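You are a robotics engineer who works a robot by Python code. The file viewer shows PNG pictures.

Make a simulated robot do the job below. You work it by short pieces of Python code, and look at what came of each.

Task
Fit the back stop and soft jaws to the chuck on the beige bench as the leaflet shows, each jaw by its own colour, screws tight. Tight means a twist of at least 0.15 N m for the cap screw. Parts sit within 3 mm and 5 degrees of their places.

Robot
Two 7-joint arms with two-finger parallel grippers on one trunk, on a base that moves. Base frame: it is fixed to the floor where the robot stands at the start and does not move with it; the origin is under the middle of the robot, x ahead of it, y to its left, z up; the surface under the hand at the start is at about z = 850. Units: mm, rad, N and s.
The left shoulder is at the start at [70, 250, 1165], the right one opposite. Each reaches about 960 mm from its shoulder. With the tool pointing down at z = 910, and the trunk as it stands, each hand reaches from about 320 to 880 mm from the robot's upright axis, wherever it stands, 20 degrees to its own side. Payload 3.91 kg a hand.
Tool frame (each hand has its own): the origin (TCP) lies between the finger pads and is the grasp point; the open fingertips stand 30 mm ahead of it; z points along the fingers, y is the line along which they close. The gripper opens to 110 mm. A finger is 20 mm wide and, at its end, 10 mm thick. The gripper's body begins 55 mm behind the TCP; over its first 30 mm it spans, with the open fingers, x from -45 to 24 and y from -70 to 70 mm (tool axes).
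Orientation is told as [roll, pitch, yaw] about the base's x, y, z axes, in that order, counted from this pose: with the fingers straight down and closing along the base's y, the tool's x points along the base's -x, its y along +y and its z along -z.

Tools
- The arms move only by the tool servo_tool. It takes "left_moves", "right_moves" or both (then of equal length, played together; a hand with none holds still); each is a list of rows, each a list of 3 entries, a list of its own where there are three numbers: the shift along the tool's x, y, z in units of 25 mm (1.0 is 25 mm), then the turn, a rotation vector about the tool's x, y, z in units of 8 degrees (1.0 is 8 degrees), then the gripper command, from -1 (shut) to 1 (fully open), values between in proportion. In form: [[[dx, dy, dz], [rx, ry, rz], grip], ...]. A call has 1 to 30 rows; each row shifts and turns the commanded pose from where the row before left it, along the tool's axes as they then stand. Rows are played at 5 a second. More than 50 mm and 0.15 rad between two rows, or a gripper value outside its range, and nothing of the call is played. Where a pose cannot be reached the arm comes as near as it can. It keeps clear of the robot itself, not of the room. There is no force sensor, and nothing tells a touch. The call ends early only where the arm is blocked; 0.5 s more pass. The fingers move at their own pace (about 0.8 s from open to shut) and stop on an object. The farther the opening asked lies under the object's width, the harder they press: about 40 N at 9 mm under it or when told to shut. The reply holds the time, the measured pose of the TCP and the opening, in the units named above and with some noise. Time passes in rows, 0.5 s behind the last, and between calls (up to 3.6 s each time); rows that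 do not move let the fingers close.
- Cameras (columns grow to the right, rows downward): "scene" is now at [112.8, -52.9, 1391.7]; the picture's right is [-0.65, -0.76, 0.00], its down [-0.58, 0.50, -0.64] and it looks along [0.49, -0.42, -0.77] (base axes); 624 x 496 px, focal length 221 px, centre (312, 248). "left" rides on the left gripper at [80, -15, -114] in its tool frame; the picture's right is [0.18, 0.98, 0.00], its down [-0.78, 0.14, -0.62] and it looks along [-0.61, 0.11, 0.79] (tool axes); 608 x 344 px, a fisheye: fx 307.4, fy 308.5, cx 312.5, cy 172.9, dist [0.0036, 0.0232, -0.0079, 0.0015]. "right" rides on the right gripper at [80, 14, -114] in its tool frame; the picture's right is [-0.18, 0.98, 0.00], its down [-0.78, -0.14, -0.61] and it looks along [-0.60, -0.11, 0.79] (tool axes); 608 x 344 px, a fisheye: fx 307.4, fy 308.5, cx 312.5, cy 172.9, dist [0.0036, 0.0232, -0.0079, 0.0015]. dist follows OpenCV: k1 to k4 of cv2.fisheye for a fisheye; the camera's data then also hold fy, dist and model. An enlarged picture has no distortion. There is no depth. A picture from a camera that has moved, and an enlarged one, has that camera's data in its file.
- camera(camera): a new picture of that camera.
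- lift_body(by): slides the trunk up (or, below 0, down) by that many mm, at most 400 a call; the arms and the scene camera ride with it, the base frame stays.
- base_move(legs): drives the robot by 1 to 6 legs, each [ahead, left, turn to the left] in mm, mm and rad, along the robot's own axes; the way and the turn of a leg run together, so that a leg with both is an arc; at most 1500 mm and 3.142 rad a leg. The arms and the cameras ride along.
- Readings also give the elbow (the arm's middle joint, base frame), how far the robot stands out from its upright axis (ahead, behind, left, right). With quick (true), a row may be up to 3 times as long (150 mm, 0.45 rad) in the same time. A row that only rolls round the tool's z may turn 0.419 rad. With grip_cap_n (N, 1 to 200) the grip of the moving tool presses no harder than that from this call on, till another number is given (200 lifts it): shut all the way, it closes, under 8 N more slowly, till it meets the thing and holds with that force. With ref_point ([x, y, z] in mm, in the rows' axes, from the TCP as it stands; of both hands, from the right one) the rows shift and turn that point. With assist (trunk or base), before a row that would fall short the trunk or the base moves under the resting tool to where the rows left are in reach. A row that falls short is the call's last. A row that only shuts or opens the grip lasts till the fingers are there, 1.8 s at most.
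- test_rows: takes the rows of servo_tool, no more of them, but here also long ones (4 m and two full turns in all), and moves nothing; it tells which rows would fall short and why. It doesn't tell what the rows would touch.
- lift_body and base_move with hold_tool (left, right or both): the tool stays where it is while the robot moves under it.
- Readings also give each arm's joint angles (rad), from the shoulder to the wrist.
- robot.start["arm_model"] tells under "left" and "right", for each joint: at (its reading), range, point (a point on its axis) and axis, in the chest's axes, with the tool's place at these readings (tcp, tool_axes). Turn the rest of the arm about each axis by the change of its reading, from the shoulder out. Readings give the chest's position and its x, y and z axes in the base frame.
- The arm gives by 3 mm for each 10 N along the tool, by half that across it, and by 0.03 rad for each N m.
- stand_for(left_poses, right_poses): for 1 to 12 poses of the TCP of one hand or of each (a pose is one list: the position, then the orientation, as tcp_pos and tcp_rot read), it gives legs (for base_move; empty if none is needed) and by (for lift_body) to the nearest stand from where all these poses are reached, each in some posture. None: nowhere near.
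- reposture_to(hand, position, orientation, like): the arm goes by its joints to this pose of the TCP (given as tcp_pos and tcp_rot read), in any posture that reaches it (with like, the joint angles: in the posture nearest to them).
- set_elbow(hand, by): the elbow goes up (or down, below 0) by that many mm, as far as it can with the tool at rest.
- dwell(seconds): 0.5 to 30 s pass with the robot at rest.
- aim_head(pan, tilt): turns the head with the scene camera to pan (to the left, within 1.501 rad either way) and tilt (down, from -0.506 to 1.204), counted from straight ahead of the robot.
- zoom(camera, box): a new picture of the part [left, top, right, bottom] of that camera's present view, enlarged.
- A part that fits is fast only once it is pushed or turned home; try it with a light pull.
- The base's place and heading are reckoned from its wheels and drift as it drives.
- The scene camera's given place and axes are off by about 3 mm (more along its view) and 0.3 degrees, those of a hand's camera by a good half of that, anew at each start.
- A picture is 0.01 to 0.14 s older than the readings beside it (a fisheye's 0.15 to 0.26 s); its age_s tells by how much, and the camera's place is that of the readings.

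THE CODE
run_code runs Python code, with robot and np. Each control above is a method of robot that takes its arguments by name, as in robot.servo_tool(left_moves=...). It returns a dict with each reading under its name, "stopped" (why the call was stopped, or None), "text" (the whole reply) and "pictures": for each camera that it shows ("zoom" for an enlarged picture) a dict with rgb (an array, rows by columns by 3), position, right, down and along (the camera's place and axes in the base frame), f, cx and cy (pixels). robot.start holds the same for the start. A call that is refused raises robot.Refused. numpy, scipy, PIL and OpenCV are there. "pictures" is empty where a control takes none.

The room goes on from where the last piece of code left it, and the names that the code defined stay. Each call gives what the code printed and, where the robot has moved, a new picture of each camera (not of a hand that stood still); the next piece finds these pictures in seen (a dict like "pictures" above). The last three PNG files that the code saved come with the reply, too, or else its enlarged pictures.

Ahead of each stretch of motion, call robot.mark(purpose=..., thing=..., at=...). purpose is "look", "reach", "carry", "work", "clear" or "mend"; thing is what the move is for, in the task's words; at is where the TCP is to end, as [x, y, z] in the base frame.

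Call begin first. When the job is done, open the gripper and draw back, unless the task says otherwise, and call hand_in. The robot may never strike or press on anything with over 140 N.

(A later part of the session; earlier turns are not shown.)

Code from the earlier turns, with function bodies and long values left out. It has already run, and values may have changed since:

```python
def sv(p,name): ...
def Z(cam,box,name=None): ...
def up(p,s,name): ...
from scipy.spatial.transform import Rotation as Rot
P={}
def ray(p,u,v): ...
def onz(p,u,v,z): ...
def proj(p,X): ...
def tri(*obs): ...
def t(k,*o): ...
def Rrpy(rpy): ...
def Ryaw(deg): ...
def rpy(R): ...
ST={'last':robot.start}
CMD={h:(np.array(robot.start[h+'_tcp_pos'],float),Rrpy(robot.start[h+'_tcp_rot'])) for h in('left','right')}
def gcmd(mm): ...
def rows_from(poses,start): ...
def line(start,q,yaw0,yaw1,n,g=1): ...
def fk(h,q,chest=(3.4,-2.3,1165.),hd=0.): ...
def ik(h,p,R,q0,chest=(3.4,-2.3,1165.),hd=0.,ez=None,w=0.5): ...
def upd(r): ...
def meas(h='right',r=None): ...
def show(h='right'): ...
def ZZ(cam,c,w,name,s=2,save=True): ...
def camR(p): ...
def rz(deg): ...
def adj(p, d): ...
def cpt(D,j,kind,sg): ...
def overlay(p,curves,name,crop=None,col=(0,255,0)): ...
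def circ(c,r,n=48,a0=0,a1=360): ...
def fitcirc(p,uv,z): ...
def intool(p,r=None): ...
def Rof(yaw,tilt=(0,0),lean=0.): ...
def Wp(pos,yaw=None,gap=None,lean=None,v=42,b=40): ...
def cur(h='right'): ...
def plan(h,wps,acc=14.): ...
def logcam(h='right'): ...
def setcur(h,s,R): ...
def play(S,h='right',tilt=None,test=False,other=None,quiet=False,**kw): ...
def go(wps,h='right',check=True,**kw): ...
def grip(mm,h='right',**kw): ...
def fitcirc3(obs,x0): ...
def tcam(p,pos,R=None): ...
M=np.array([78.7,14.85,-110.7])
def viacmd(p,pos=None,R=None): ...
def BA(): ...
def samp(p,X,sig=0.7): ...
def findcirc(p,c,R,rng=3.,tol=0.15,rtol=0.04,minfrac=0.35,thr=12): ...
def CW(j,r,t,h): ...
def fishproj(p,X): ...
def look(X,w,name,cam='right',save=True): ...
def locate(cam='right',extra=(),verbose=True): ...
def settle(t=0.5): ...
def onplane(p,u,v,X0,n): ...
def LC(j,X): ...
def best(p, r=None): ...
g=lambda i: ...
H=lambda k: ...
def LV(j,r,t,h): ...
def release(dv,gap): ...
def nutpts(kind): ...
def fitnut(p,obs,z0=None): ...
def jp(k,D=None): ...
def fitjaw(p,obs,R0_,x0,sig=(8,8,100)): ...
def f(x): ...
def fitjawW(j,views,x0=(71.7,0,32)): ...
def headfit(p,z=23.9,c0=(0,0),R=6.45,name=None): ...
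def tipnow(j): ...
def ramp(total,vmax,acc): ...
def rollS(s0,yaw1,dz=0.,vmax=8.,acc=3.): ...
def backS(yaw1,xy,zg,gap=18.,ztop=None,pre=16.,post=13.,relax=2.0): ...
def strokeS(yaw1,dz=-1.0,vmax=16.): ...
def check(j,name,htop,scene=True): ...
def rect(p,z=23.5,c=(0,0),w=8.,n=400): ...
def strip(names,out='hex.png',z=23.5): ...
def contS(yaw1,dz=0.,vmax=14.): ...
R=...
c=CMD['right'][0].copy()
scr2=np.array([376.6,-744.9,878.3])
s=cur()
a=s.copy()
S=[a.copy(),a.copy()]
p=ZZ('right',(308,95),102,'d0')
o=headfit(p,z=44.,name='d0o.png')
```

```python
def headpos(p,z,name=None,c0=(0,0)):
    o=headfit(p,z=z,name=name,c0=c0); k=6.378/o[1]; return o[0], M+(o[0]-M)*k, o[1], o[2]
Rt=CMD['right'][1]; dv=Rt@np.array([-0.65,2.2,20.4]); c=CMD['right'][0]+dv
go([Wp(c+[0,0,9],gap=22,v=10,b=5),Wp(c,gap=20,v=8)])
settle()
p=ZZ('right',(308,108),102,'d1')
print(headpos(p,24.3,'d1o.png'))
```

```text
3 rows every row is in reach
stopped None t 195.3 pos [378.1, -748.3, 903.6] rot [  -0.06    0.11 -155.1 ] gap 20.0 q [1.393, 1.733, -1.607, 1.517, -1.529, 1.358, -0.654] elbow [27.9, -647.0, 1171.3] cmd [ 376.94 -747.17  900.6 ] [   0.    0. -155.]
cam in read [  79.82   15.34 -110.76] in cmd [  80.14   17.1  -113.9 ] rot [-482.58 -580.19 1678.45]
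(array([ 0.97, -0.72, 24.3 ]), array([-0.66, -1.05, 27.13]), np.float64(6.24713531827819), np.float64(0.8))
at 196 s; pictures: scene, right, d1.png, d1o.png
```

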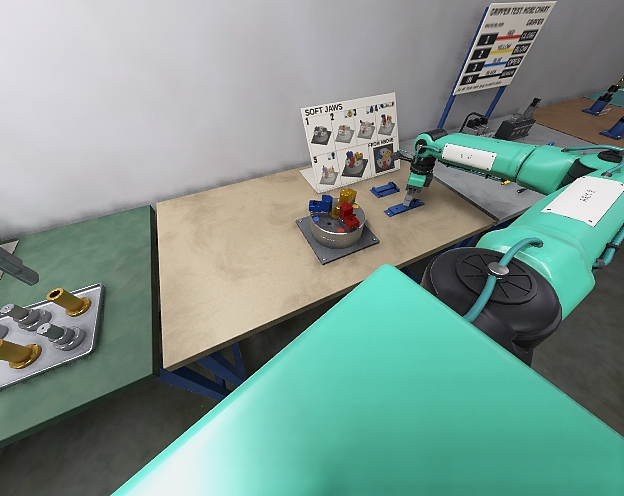

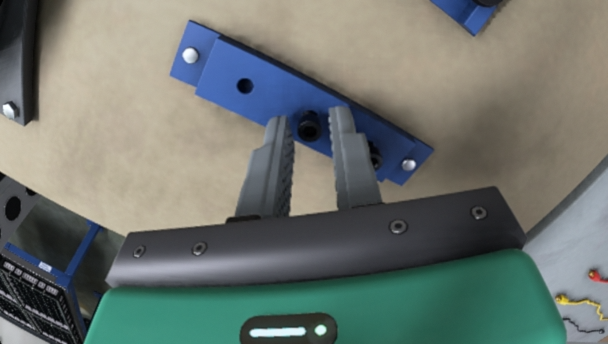

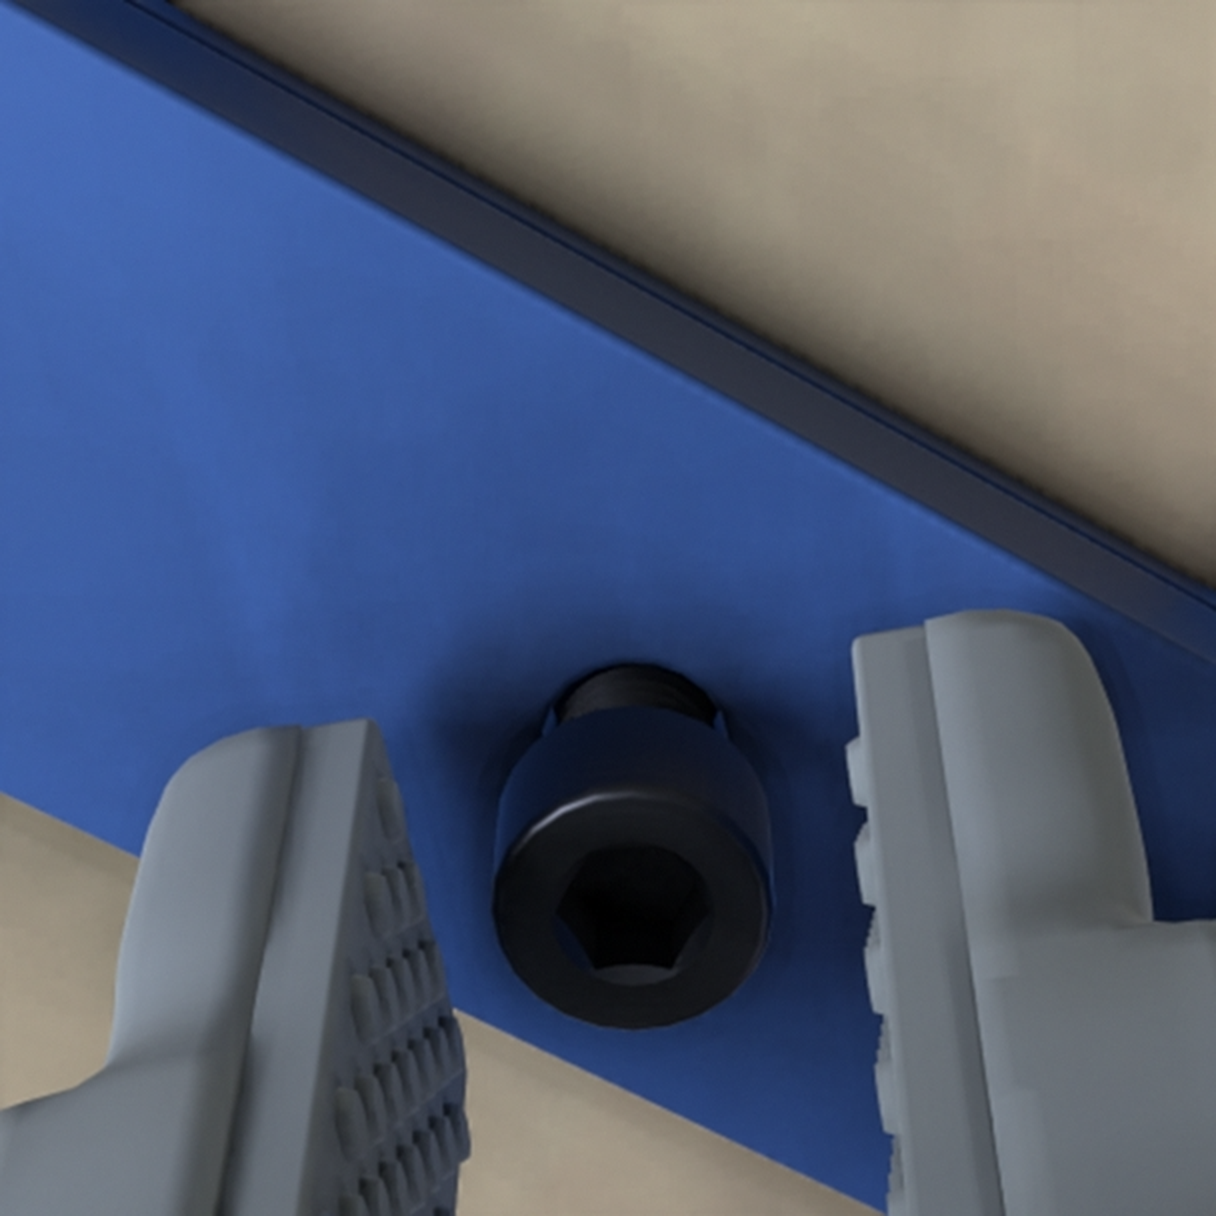

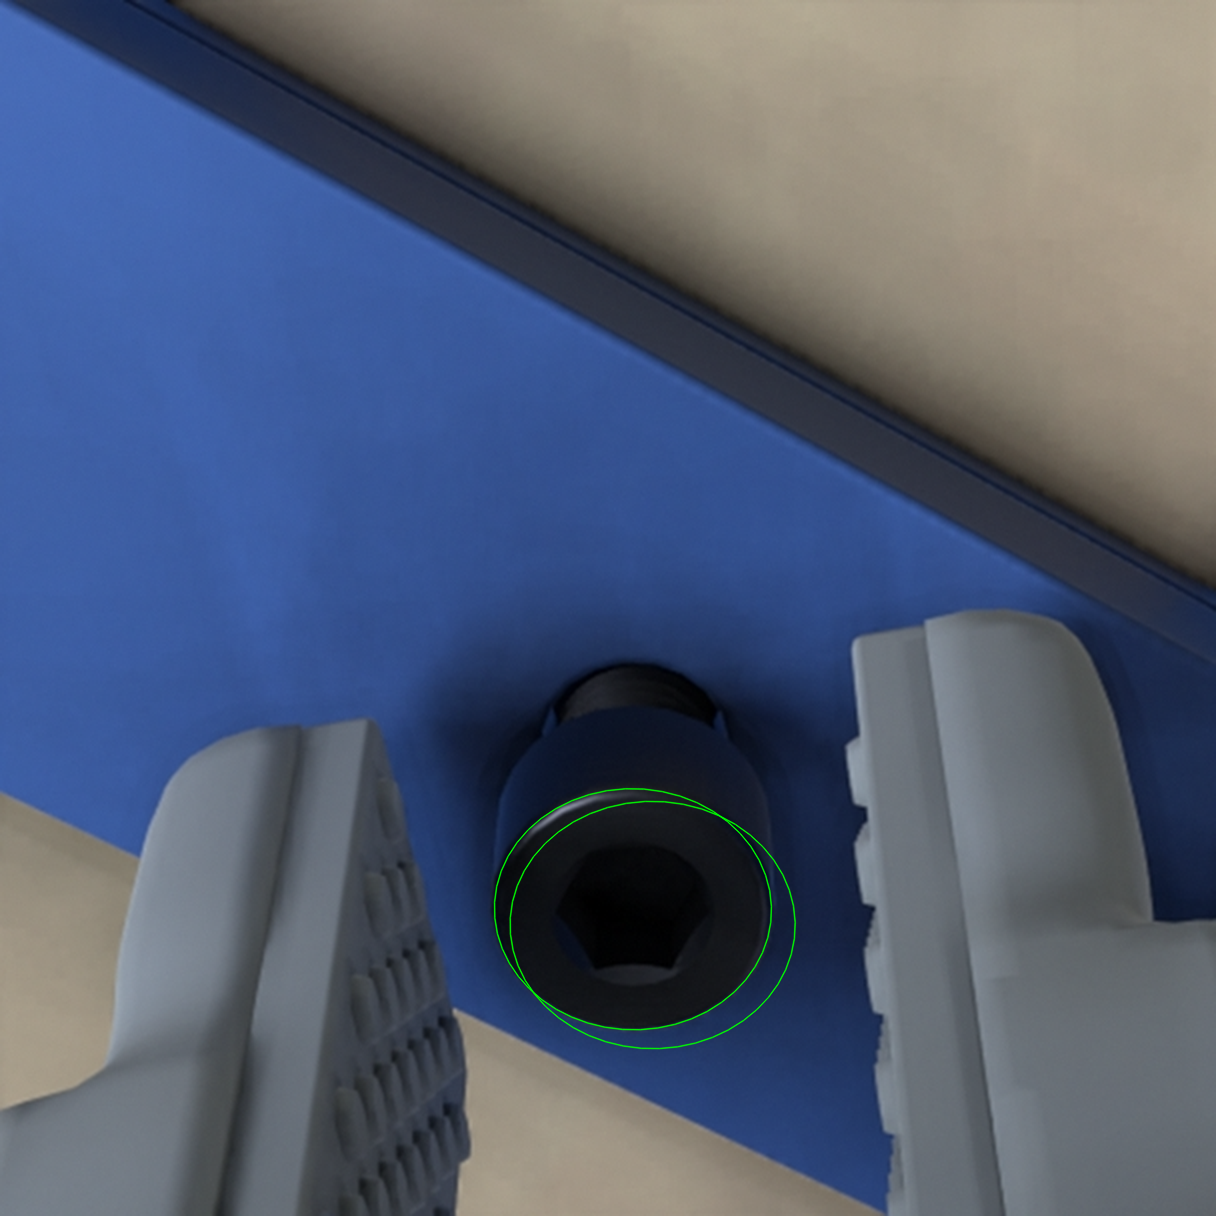

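```python
Rt=CMD['right'][1]; dv=Rt@np.array([-0.4,-0.7,3.0]); s=cur(); s1=s.copy(); s1[:3]+=dv*0.6; s2=s.copy(); s2[:3]+=dv; s1[4]=s2[4]=17
play([s1,s2]); settle()
p=ZZ('right',(308,108),102,'d2')
print(headpos(p,24.3,'d2o.png'))
```

```text
stopped None t 196.5 pos [377.3, -745.7, 899.4] rot [  -0.11    0.06 -154.93] gap 17.2 q [1.464, 1.731, -1.676, 1.517, -1.539, 1.361, -0.658] elbow [26.5, -648.9, 1169.7] cmd [ 376.28 -746.7   897.6 ] [   0.    0. -155.]
cam in read [  79.93   15.59 -111.75] in cmd [  81.19   15.23 -113.6 ] rot [-480.39 -579.08 1676.27]
(array([-0.98, -0.3 , 24.3 ]), array([ 0.41, -0.04, 21.94]), np.float64(6.4915949853005), np.float64(0.7444444444444445))
at 197 s; pictures: scene, right, d2.png, d2o.png
```

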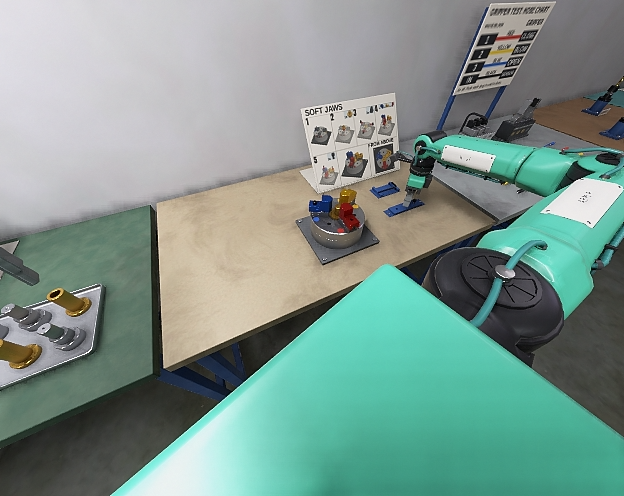

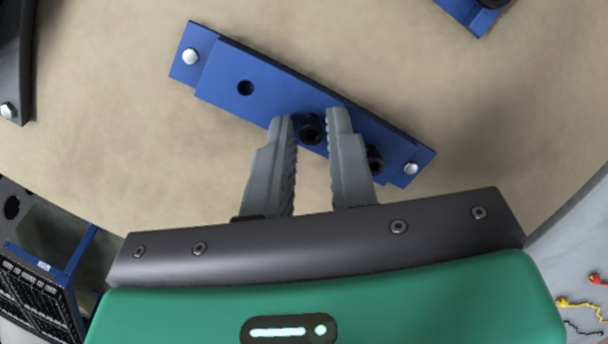

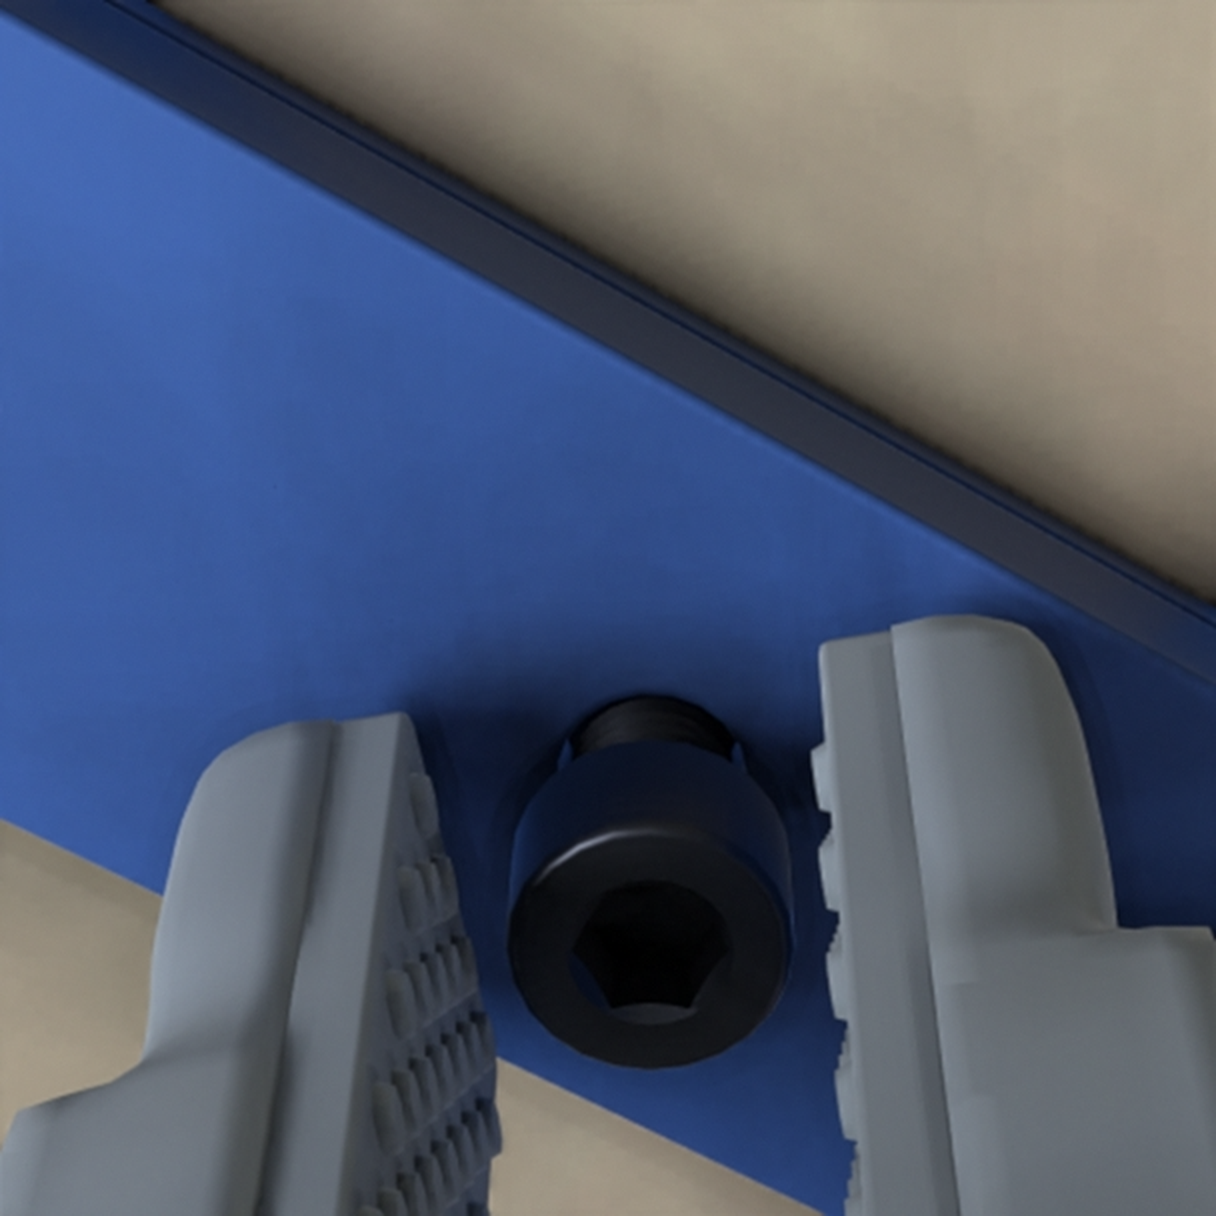

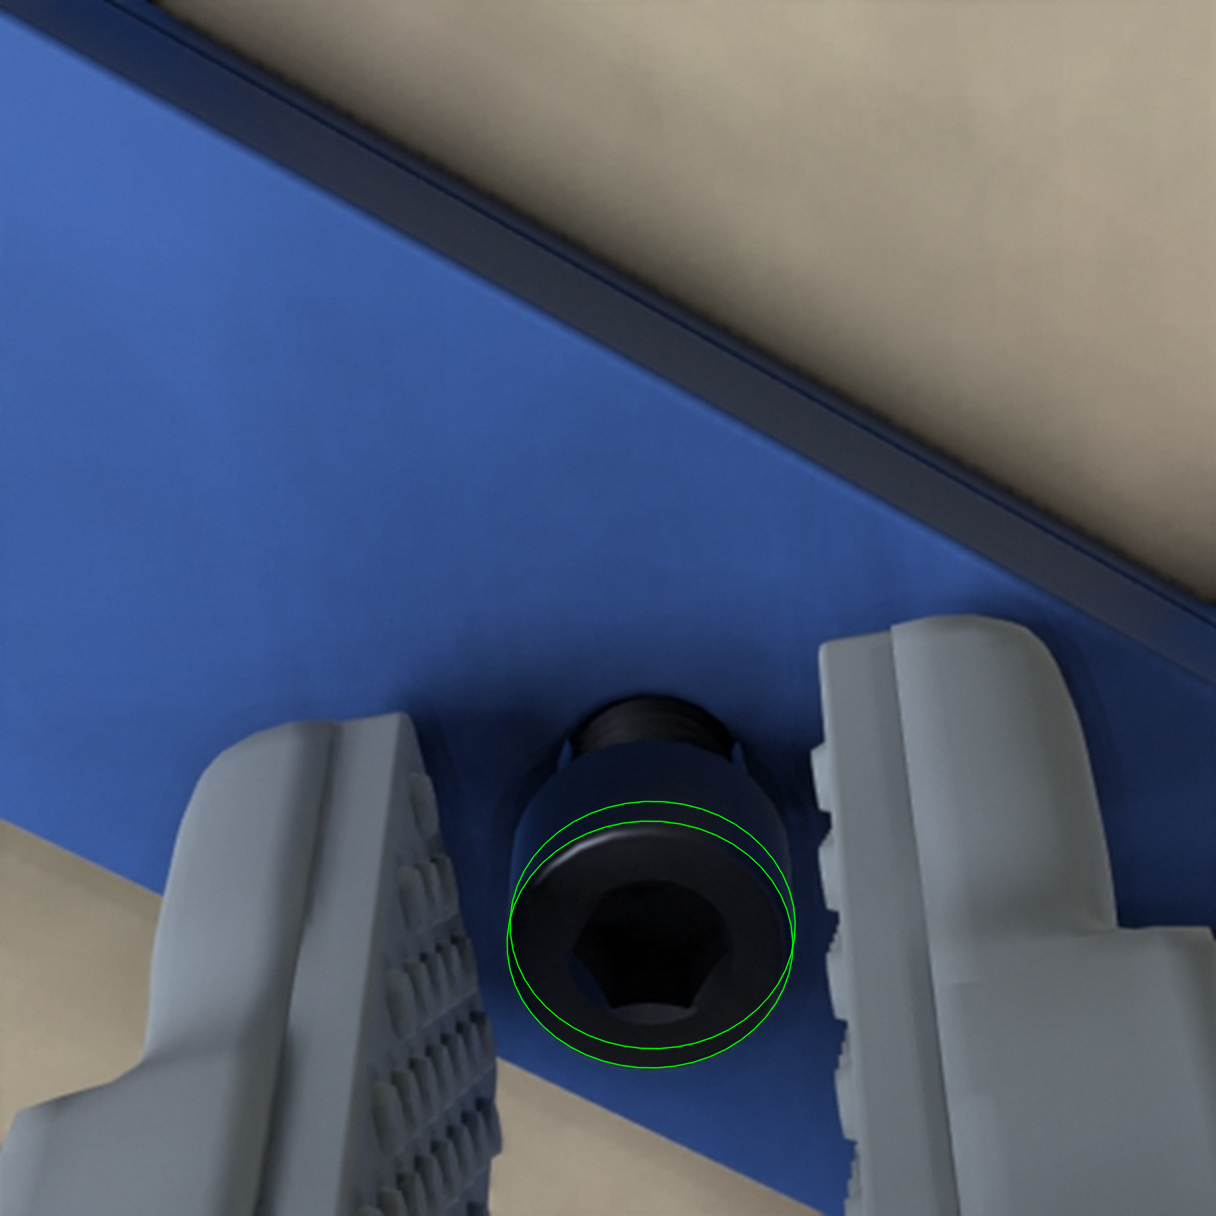

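```python
grip(0,quiet=True); print('gap',ST['last']['right_finger_gap'])
assert 10.5<ST['last']['right_finger_gap']<13
c=CMD['right'][0].copy(); H=CW(1,72.3,0,93.5)
robot.mark(purpose='carry',thing='cap screw',at=[float(x) for x in CW(1,72.1,0,72.5)])
go([Wp(c+[0,0,16],v=8,b=4),Wp(c+[0,0,55],-143,v=25,b=30),Wp([440,-620,1040],-65,b=60),Wp([H[0],H[1],1046],0,b=16),Wp(H,8,v=10)])
settle()
pos,R,d=locate(); print(LC(1,pos))
p=ZZ('right',(308,108),102,'e0')
print(headfit(p,z=22.4,name='e0o.png'))
```

```text
gap 12.0
27 rows every row is in reach
stopped None t 203.3 pos [473.1, -526.2, 1027.3] rot [-0.23  0.    8.08] gap 12.0 q [1.58, 1.487, -1.433, 1.878, -1.532, 1.707, -2.89] elbow [124.3, -648.3, 1167.8] cmd [ 473.4  -526.41 1026.46] [0. 0. 8.]
cam in read [  79.58   14.58 -112.86] in cmd [  79.87   15.17 -113.64] rot [-484.17 -576.55 1678.73]
dots [(0, np.float64(0.87)), (6, np.float64(1.0)), (7, np.float64(0.72)), (8, np.float64(1.0))] res 0.3 d [ 0.55  0.68 -0.7   0.01 -0.32  0.26]
true tcp [ 472.85 -525.68 1028.88] minus cmd [-0.55  0.73  2.42] minus read [-0.35  0.62  1.38] rot err mrad [-0.63 -0.84  0.77]
[71.45 -0.34 95.92]
(array([ 0.04,  0.01, 22.4 ]), np.float64(6.3808537383765875), np.float64(0.5666666666666667))
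at 204 s; pictures: scene, right, e0.png, e0o.png
```

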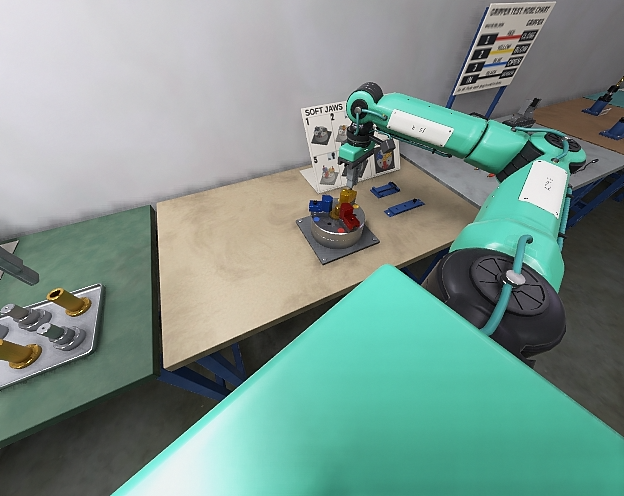

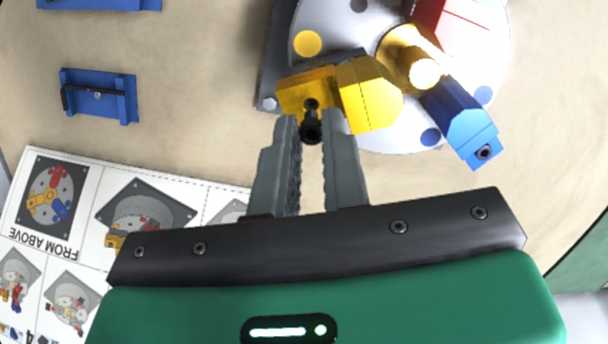

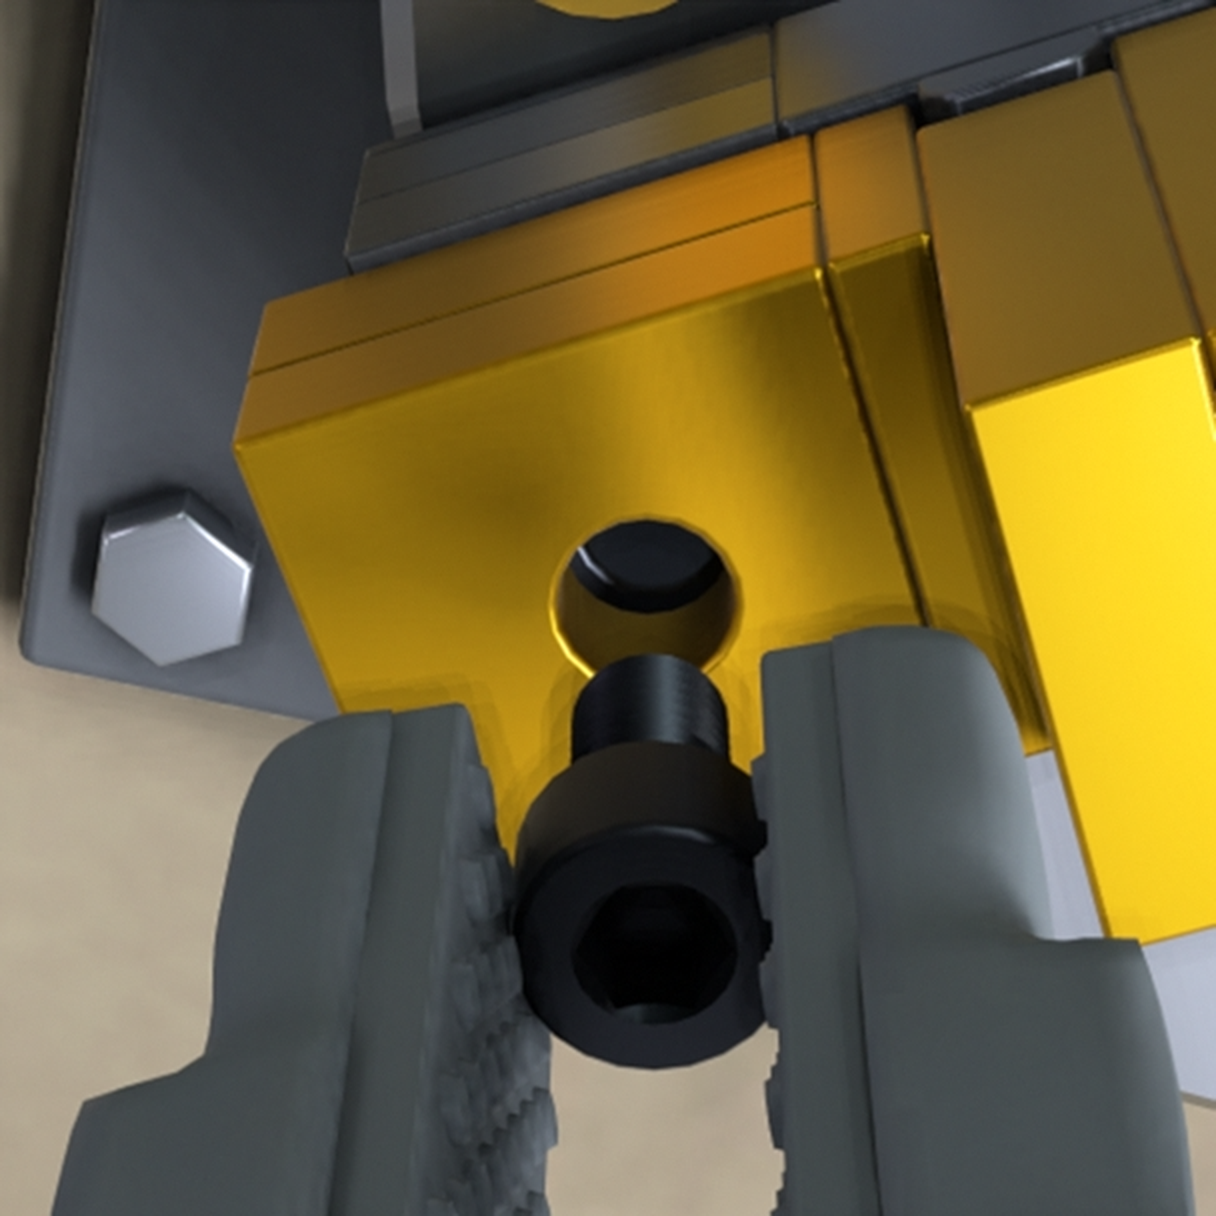

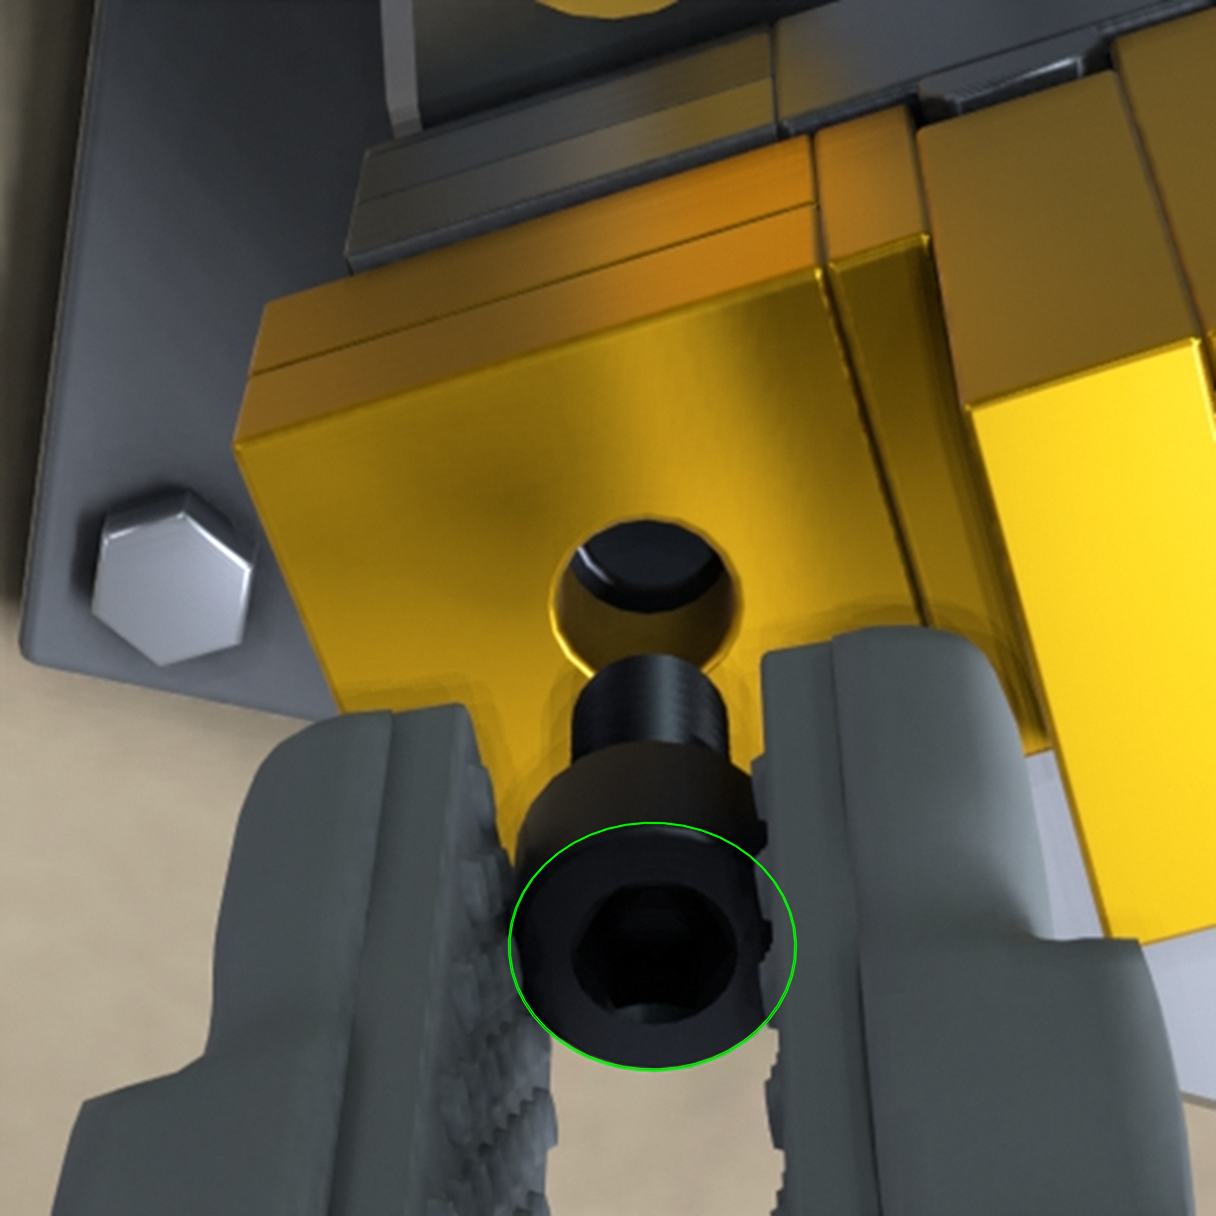

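```python
def holefit(p,j,pos,R,name=None):
    q=tcam(p,M); z=LC(j,pos)[2]-37.5
    c0=R.T@(CW(j,72,0,37.5)-pos)
    o=findcirc(q,[c0[0],c0[1],z],4.75,rng=1.5,rtol=0.1,minfrac=0.25,thr=8)
    if name and o: overlay(q,[circ(o[0],o[1]),circ([0,0,46.4],4.0),circ([0,0,30.4],6.5)],name)
    return o
p=P['e0']; o=holefit(p,1,pos,R,'e0o.png'); print(o, LC(1,pos+R@o[0]))
q=tcam(p,M)
print('hole by hand',fitcirc(q,[(648,516),(549,603),(745,603),(572,548),(720,544),(575,664),(722,660)],58.4))
print('tip',fitcirc(q,[(650,654),(600,668),(700,668),(575,704),(726,704)],46.4))
A=onz(q,968,408,95.92-59.3); B=onz(q,1112,940,95.92-59.3); print(LC(1,pos+R@A),LC(1,pos+R@B))
```

```text
(array([-0.36, -0.56, 58.42]), np.float64(4.788107686360547), np.float64(0.7333333333333333)) [72.1  -0.02 37.51]
hole by hand (array([-0.44, -0.46,  5.15]), np.float64(0.07103936359228502))
tip (array([-1.27, -0.39,  3.99]), np.float64(0.05954757181657211))
[ 52.31 -14.74  59.28] [52.13 14.01 59.3 ]
at 204 s; pictures: e0o.png
```

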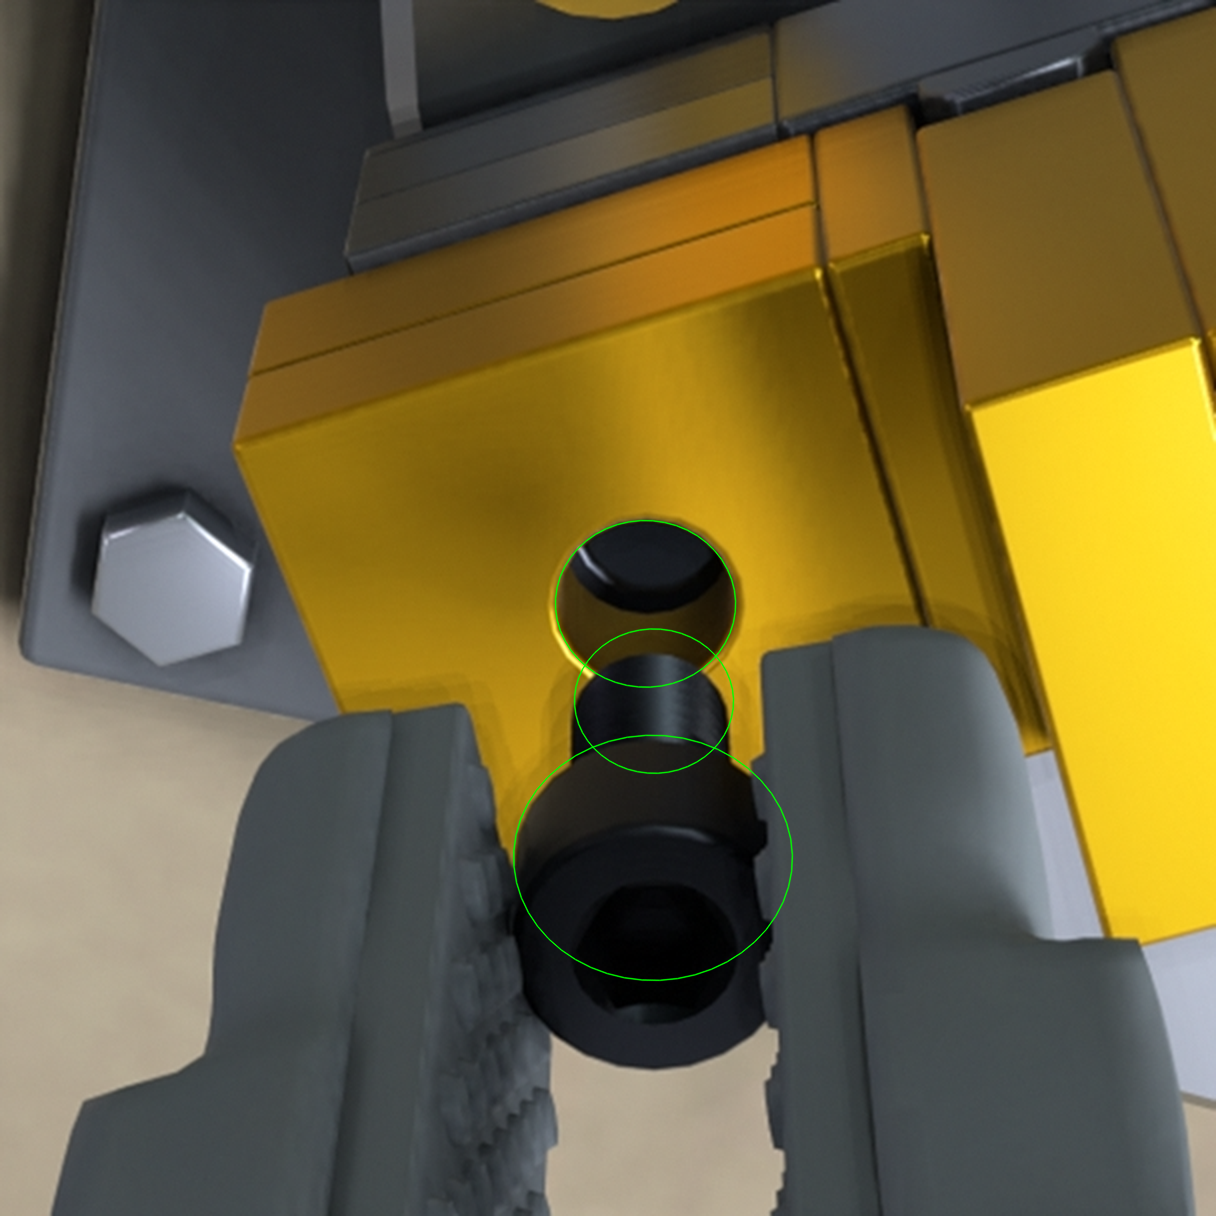

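```python
c=CMD['right'][0]+LV(1,0.1,0.0,-9.3)
go([Wp(c,v=5)]); settle()
pos,R,d=locate(); print(LC(1,pos))
p=ZZ('right',(308,108),102,'e1')
```

```text
2 rows every row is in reach
stopped None t 204.6 pos [473.5, -527.4, 1019.2] rot [-0.23 -0.11  7.96] gap 12.0 q [1.564, 1.491, -1.44, 1.88, -1.539, 1.686, -2.89] elbow [121.8, -647.0, 1165.0] cmd [ 473.43 -526.51 1017.16] [0. 0. 8.]
cam in read [  79.99   14.41 -112.22] in cmd [  80.26   14.01 -114.04] rot [-482.37 -575.61 1678.54]
dots [(0, np.float64(1.0)), (6, np.float64(1.0)), (7, np.float64(0.73)), (8, np.float64(1.0))] res 0.4 d [ 0.6   1.54 -0.79  0.61 -0.47 -0.04]
true tcp [ 472.72 -526.02 1020.  ] minus cmd [-0.71  0.49  2.83] minus read [-0.78  1.18  0.6 ] rot err mrad [-0.99 -1.01  0.04]
[71.75 -0.56 87.03]
at 205 s; pictures: scene, right, e1.png
```

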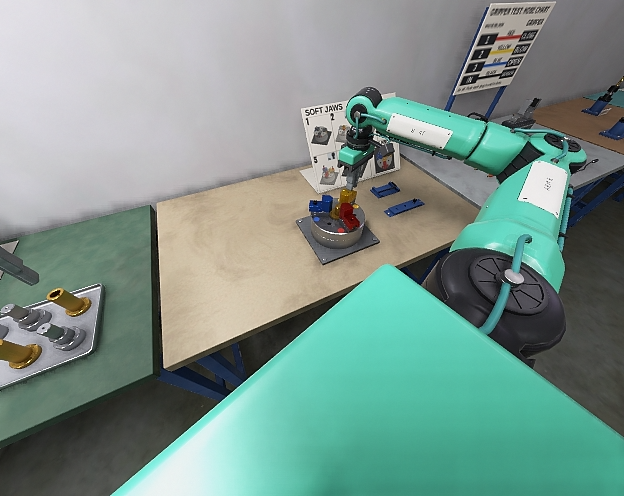

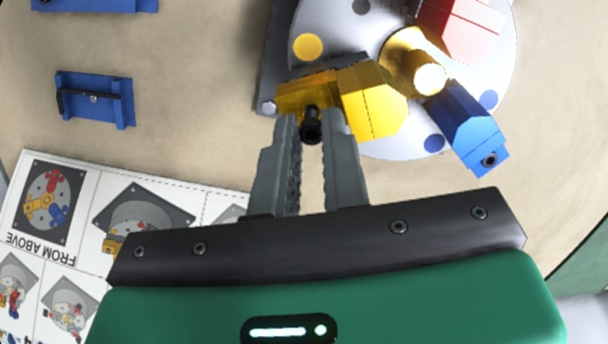

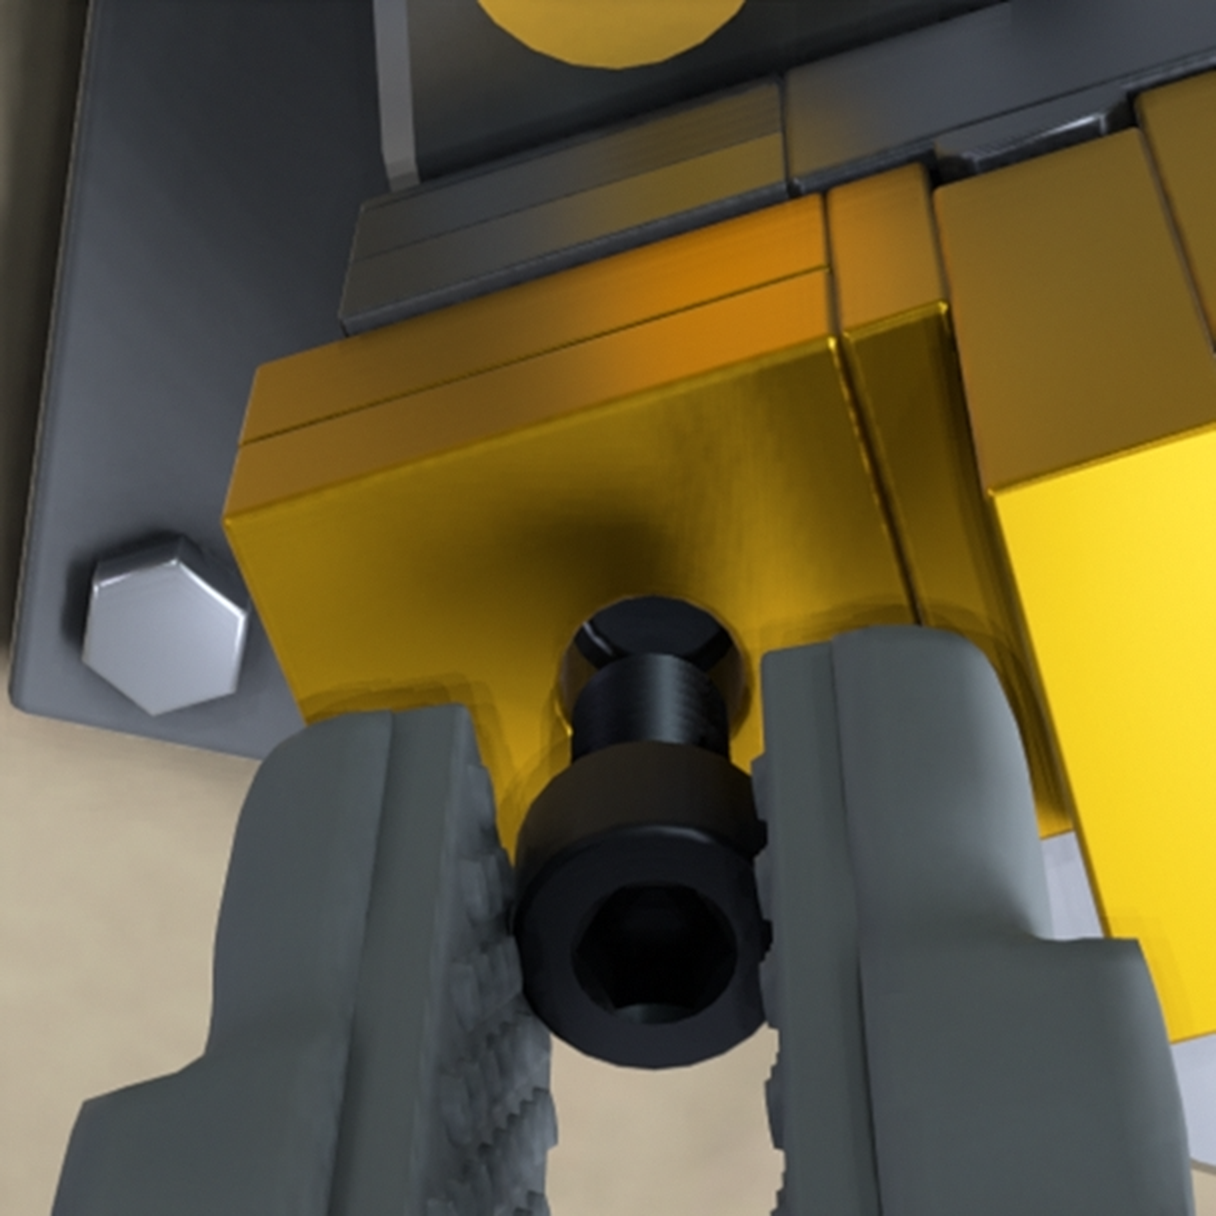

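```python
c=CMD['right'][0]+LV(1,0.15,0.15,0); c[2]=1001.2
go([Wp(c,v=4)]); settle()
pos,R,d=locate(); print(LC(1,pos))
p=ZZ('right',(308,108),102,'e2'); print(headfit(p,z=22.4))
```

```text
5 rows every row is in reach
stopped None t 206.3 pos [474.5, -527.6, 1004.8] rot [-0.23 -0.11  7.96] gap 12.0 q [1.539, 1.492, -1.452, 1.881, -1.552, 1.651, -2.892] elbow [119.8, -645.8, 1166.6] cmd [ 473.61 -526.61 1001.2 ] [0. 0. 8.]
cam in read [  79.93   14.8  -112.72] in cmd [  79.41   14.2  -116.1 ] rot [-481.28 -575.65 1676.99]
dots [(0, np.float64(1.0)), (6, np.float64(1.0)), (7, np.float64(0.74)), (8, np.float64(1.0))] res 0.4 d [ 0.05  1.34 -0.47  1.52  0.12 -1.06]
true tcp [ 473.05 -526.07 1006.04] minus cmd [-0.56  0.54  4.84] minus read [-1.45  1.53  1.24] rot err mrad [-1.54 -0.03  0.03]
[71.89 -0.25 73.08]
(array([-0.03, -0.05, 22.4 ]), np.float64(6.302816090628446), np.float64(0.5888888888888889))
at 207 s; pictures: scene, right, e2.png
```

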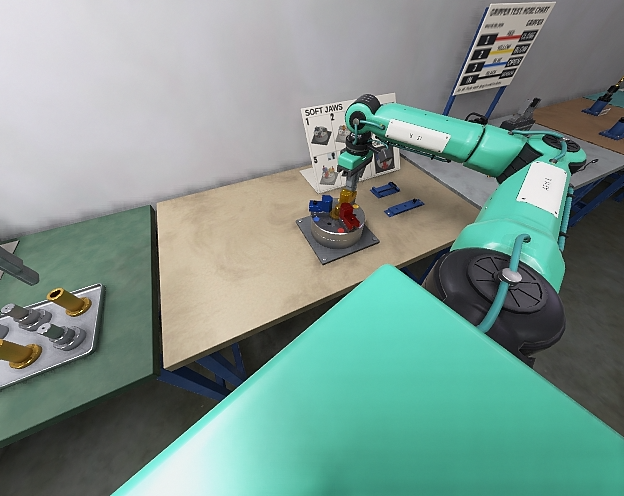

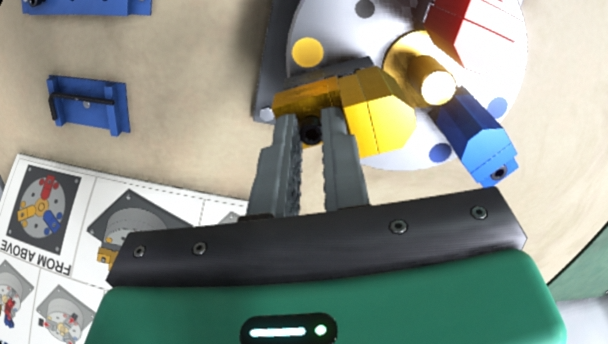

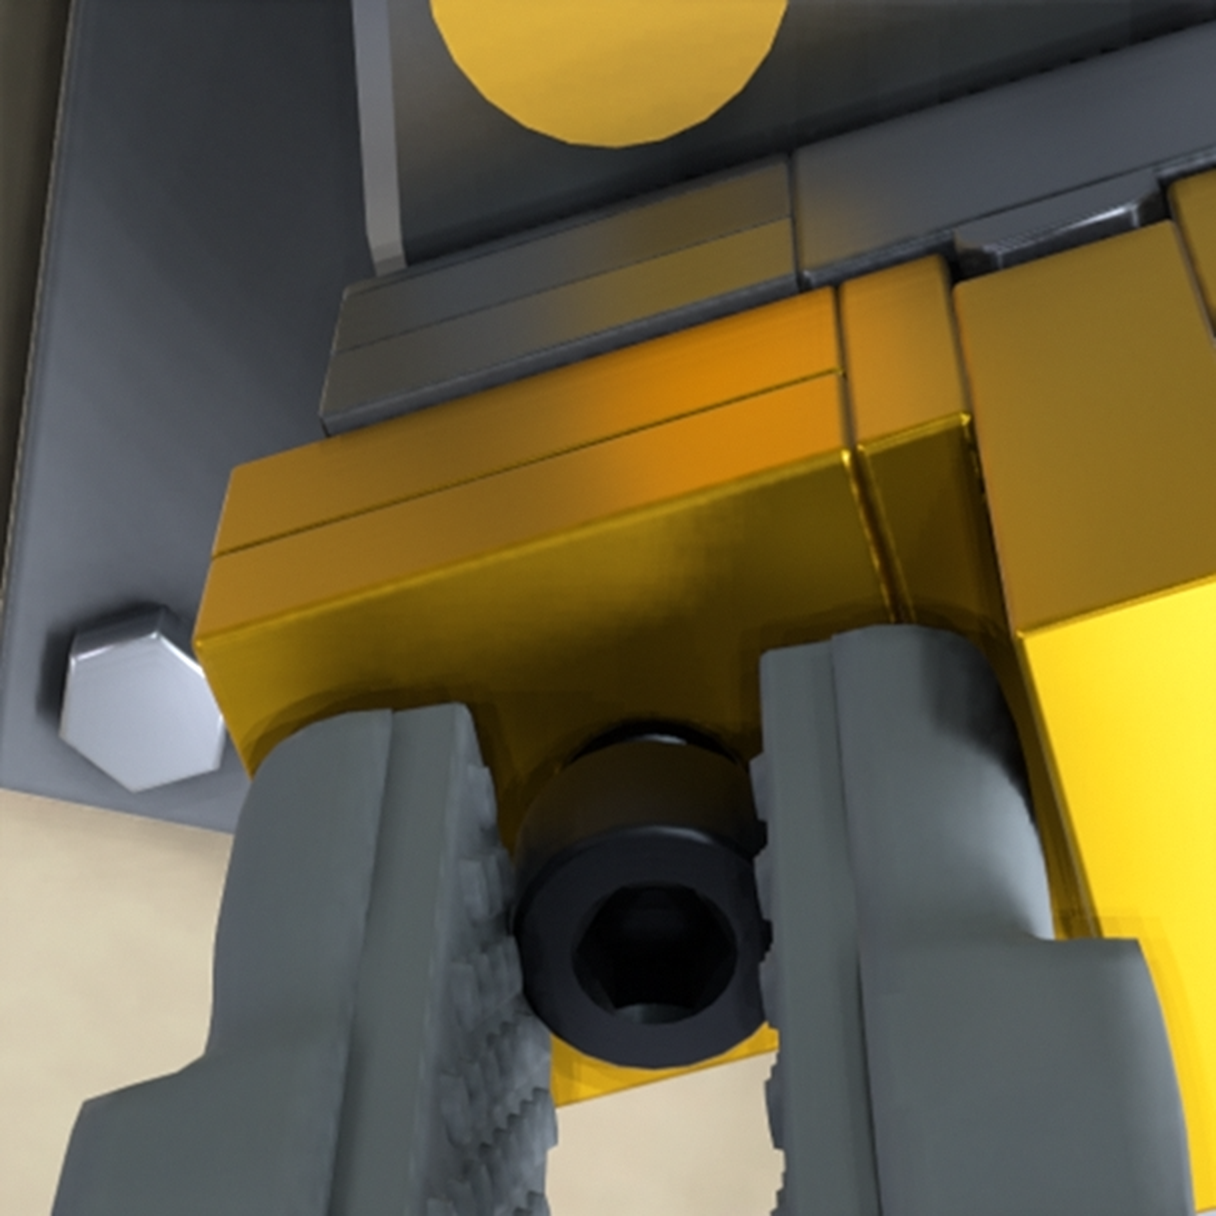

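```python
robot.mark(purpose='work',thing='cap screw',at=[float(x) for x in CW(1,72.1,0,70)])
s=cur(); S=[]; a=s
for dy,dz in ((3,.2),(6,.3),(8,.3),(8,.2)):
    a=a.copy(); a[3]-=dy; a[2]-=dz; S.append(a)
rest=(a[3]+294)-20; n=int(np.ceil(rest/13))
for dv in [rest/n]*n+[10,7,3]:
    a=a.copy(); a[3]-=dv; S.append(a)
assert play(S,test=True)
play(S); settle()
pos,R,o=check(1,'e3',49.6,scene=False)
strip(['e2','e3'],z=22.4)
```

```text
27 rows every row is in reach
stopped None t 212.6 pos [473.1, -526.1, 1003.1] rot [ 0.06  0.17 66.23] gap 12.0 q [1.543, 1.491, -1.457, 1.876, -1.548, 1.651, 2.374] elbow [120.8, -644.9, 1167.9] cmd [ 473.61 -526.61 1000.2 ] [ 0.  0. 66.]
cam in read [  81.9    13.37 -112.24] in cmd [  81.35   13.6  -115.4 ] rot [-482.94 -580.34 1679.93]
tcp local [72.34 -0.48 71.9 ] true-cmd [-0.66  0.04  4.66] head in tool (array([-0.35,  0.26, 22.3 ]), np.float64(6.178988083463011), np.float64(0.3888888888888889))
head local [71.89 -0.5  49.6 ]
at 213 s; pictures: scene, right, e3.png, hex.png
```

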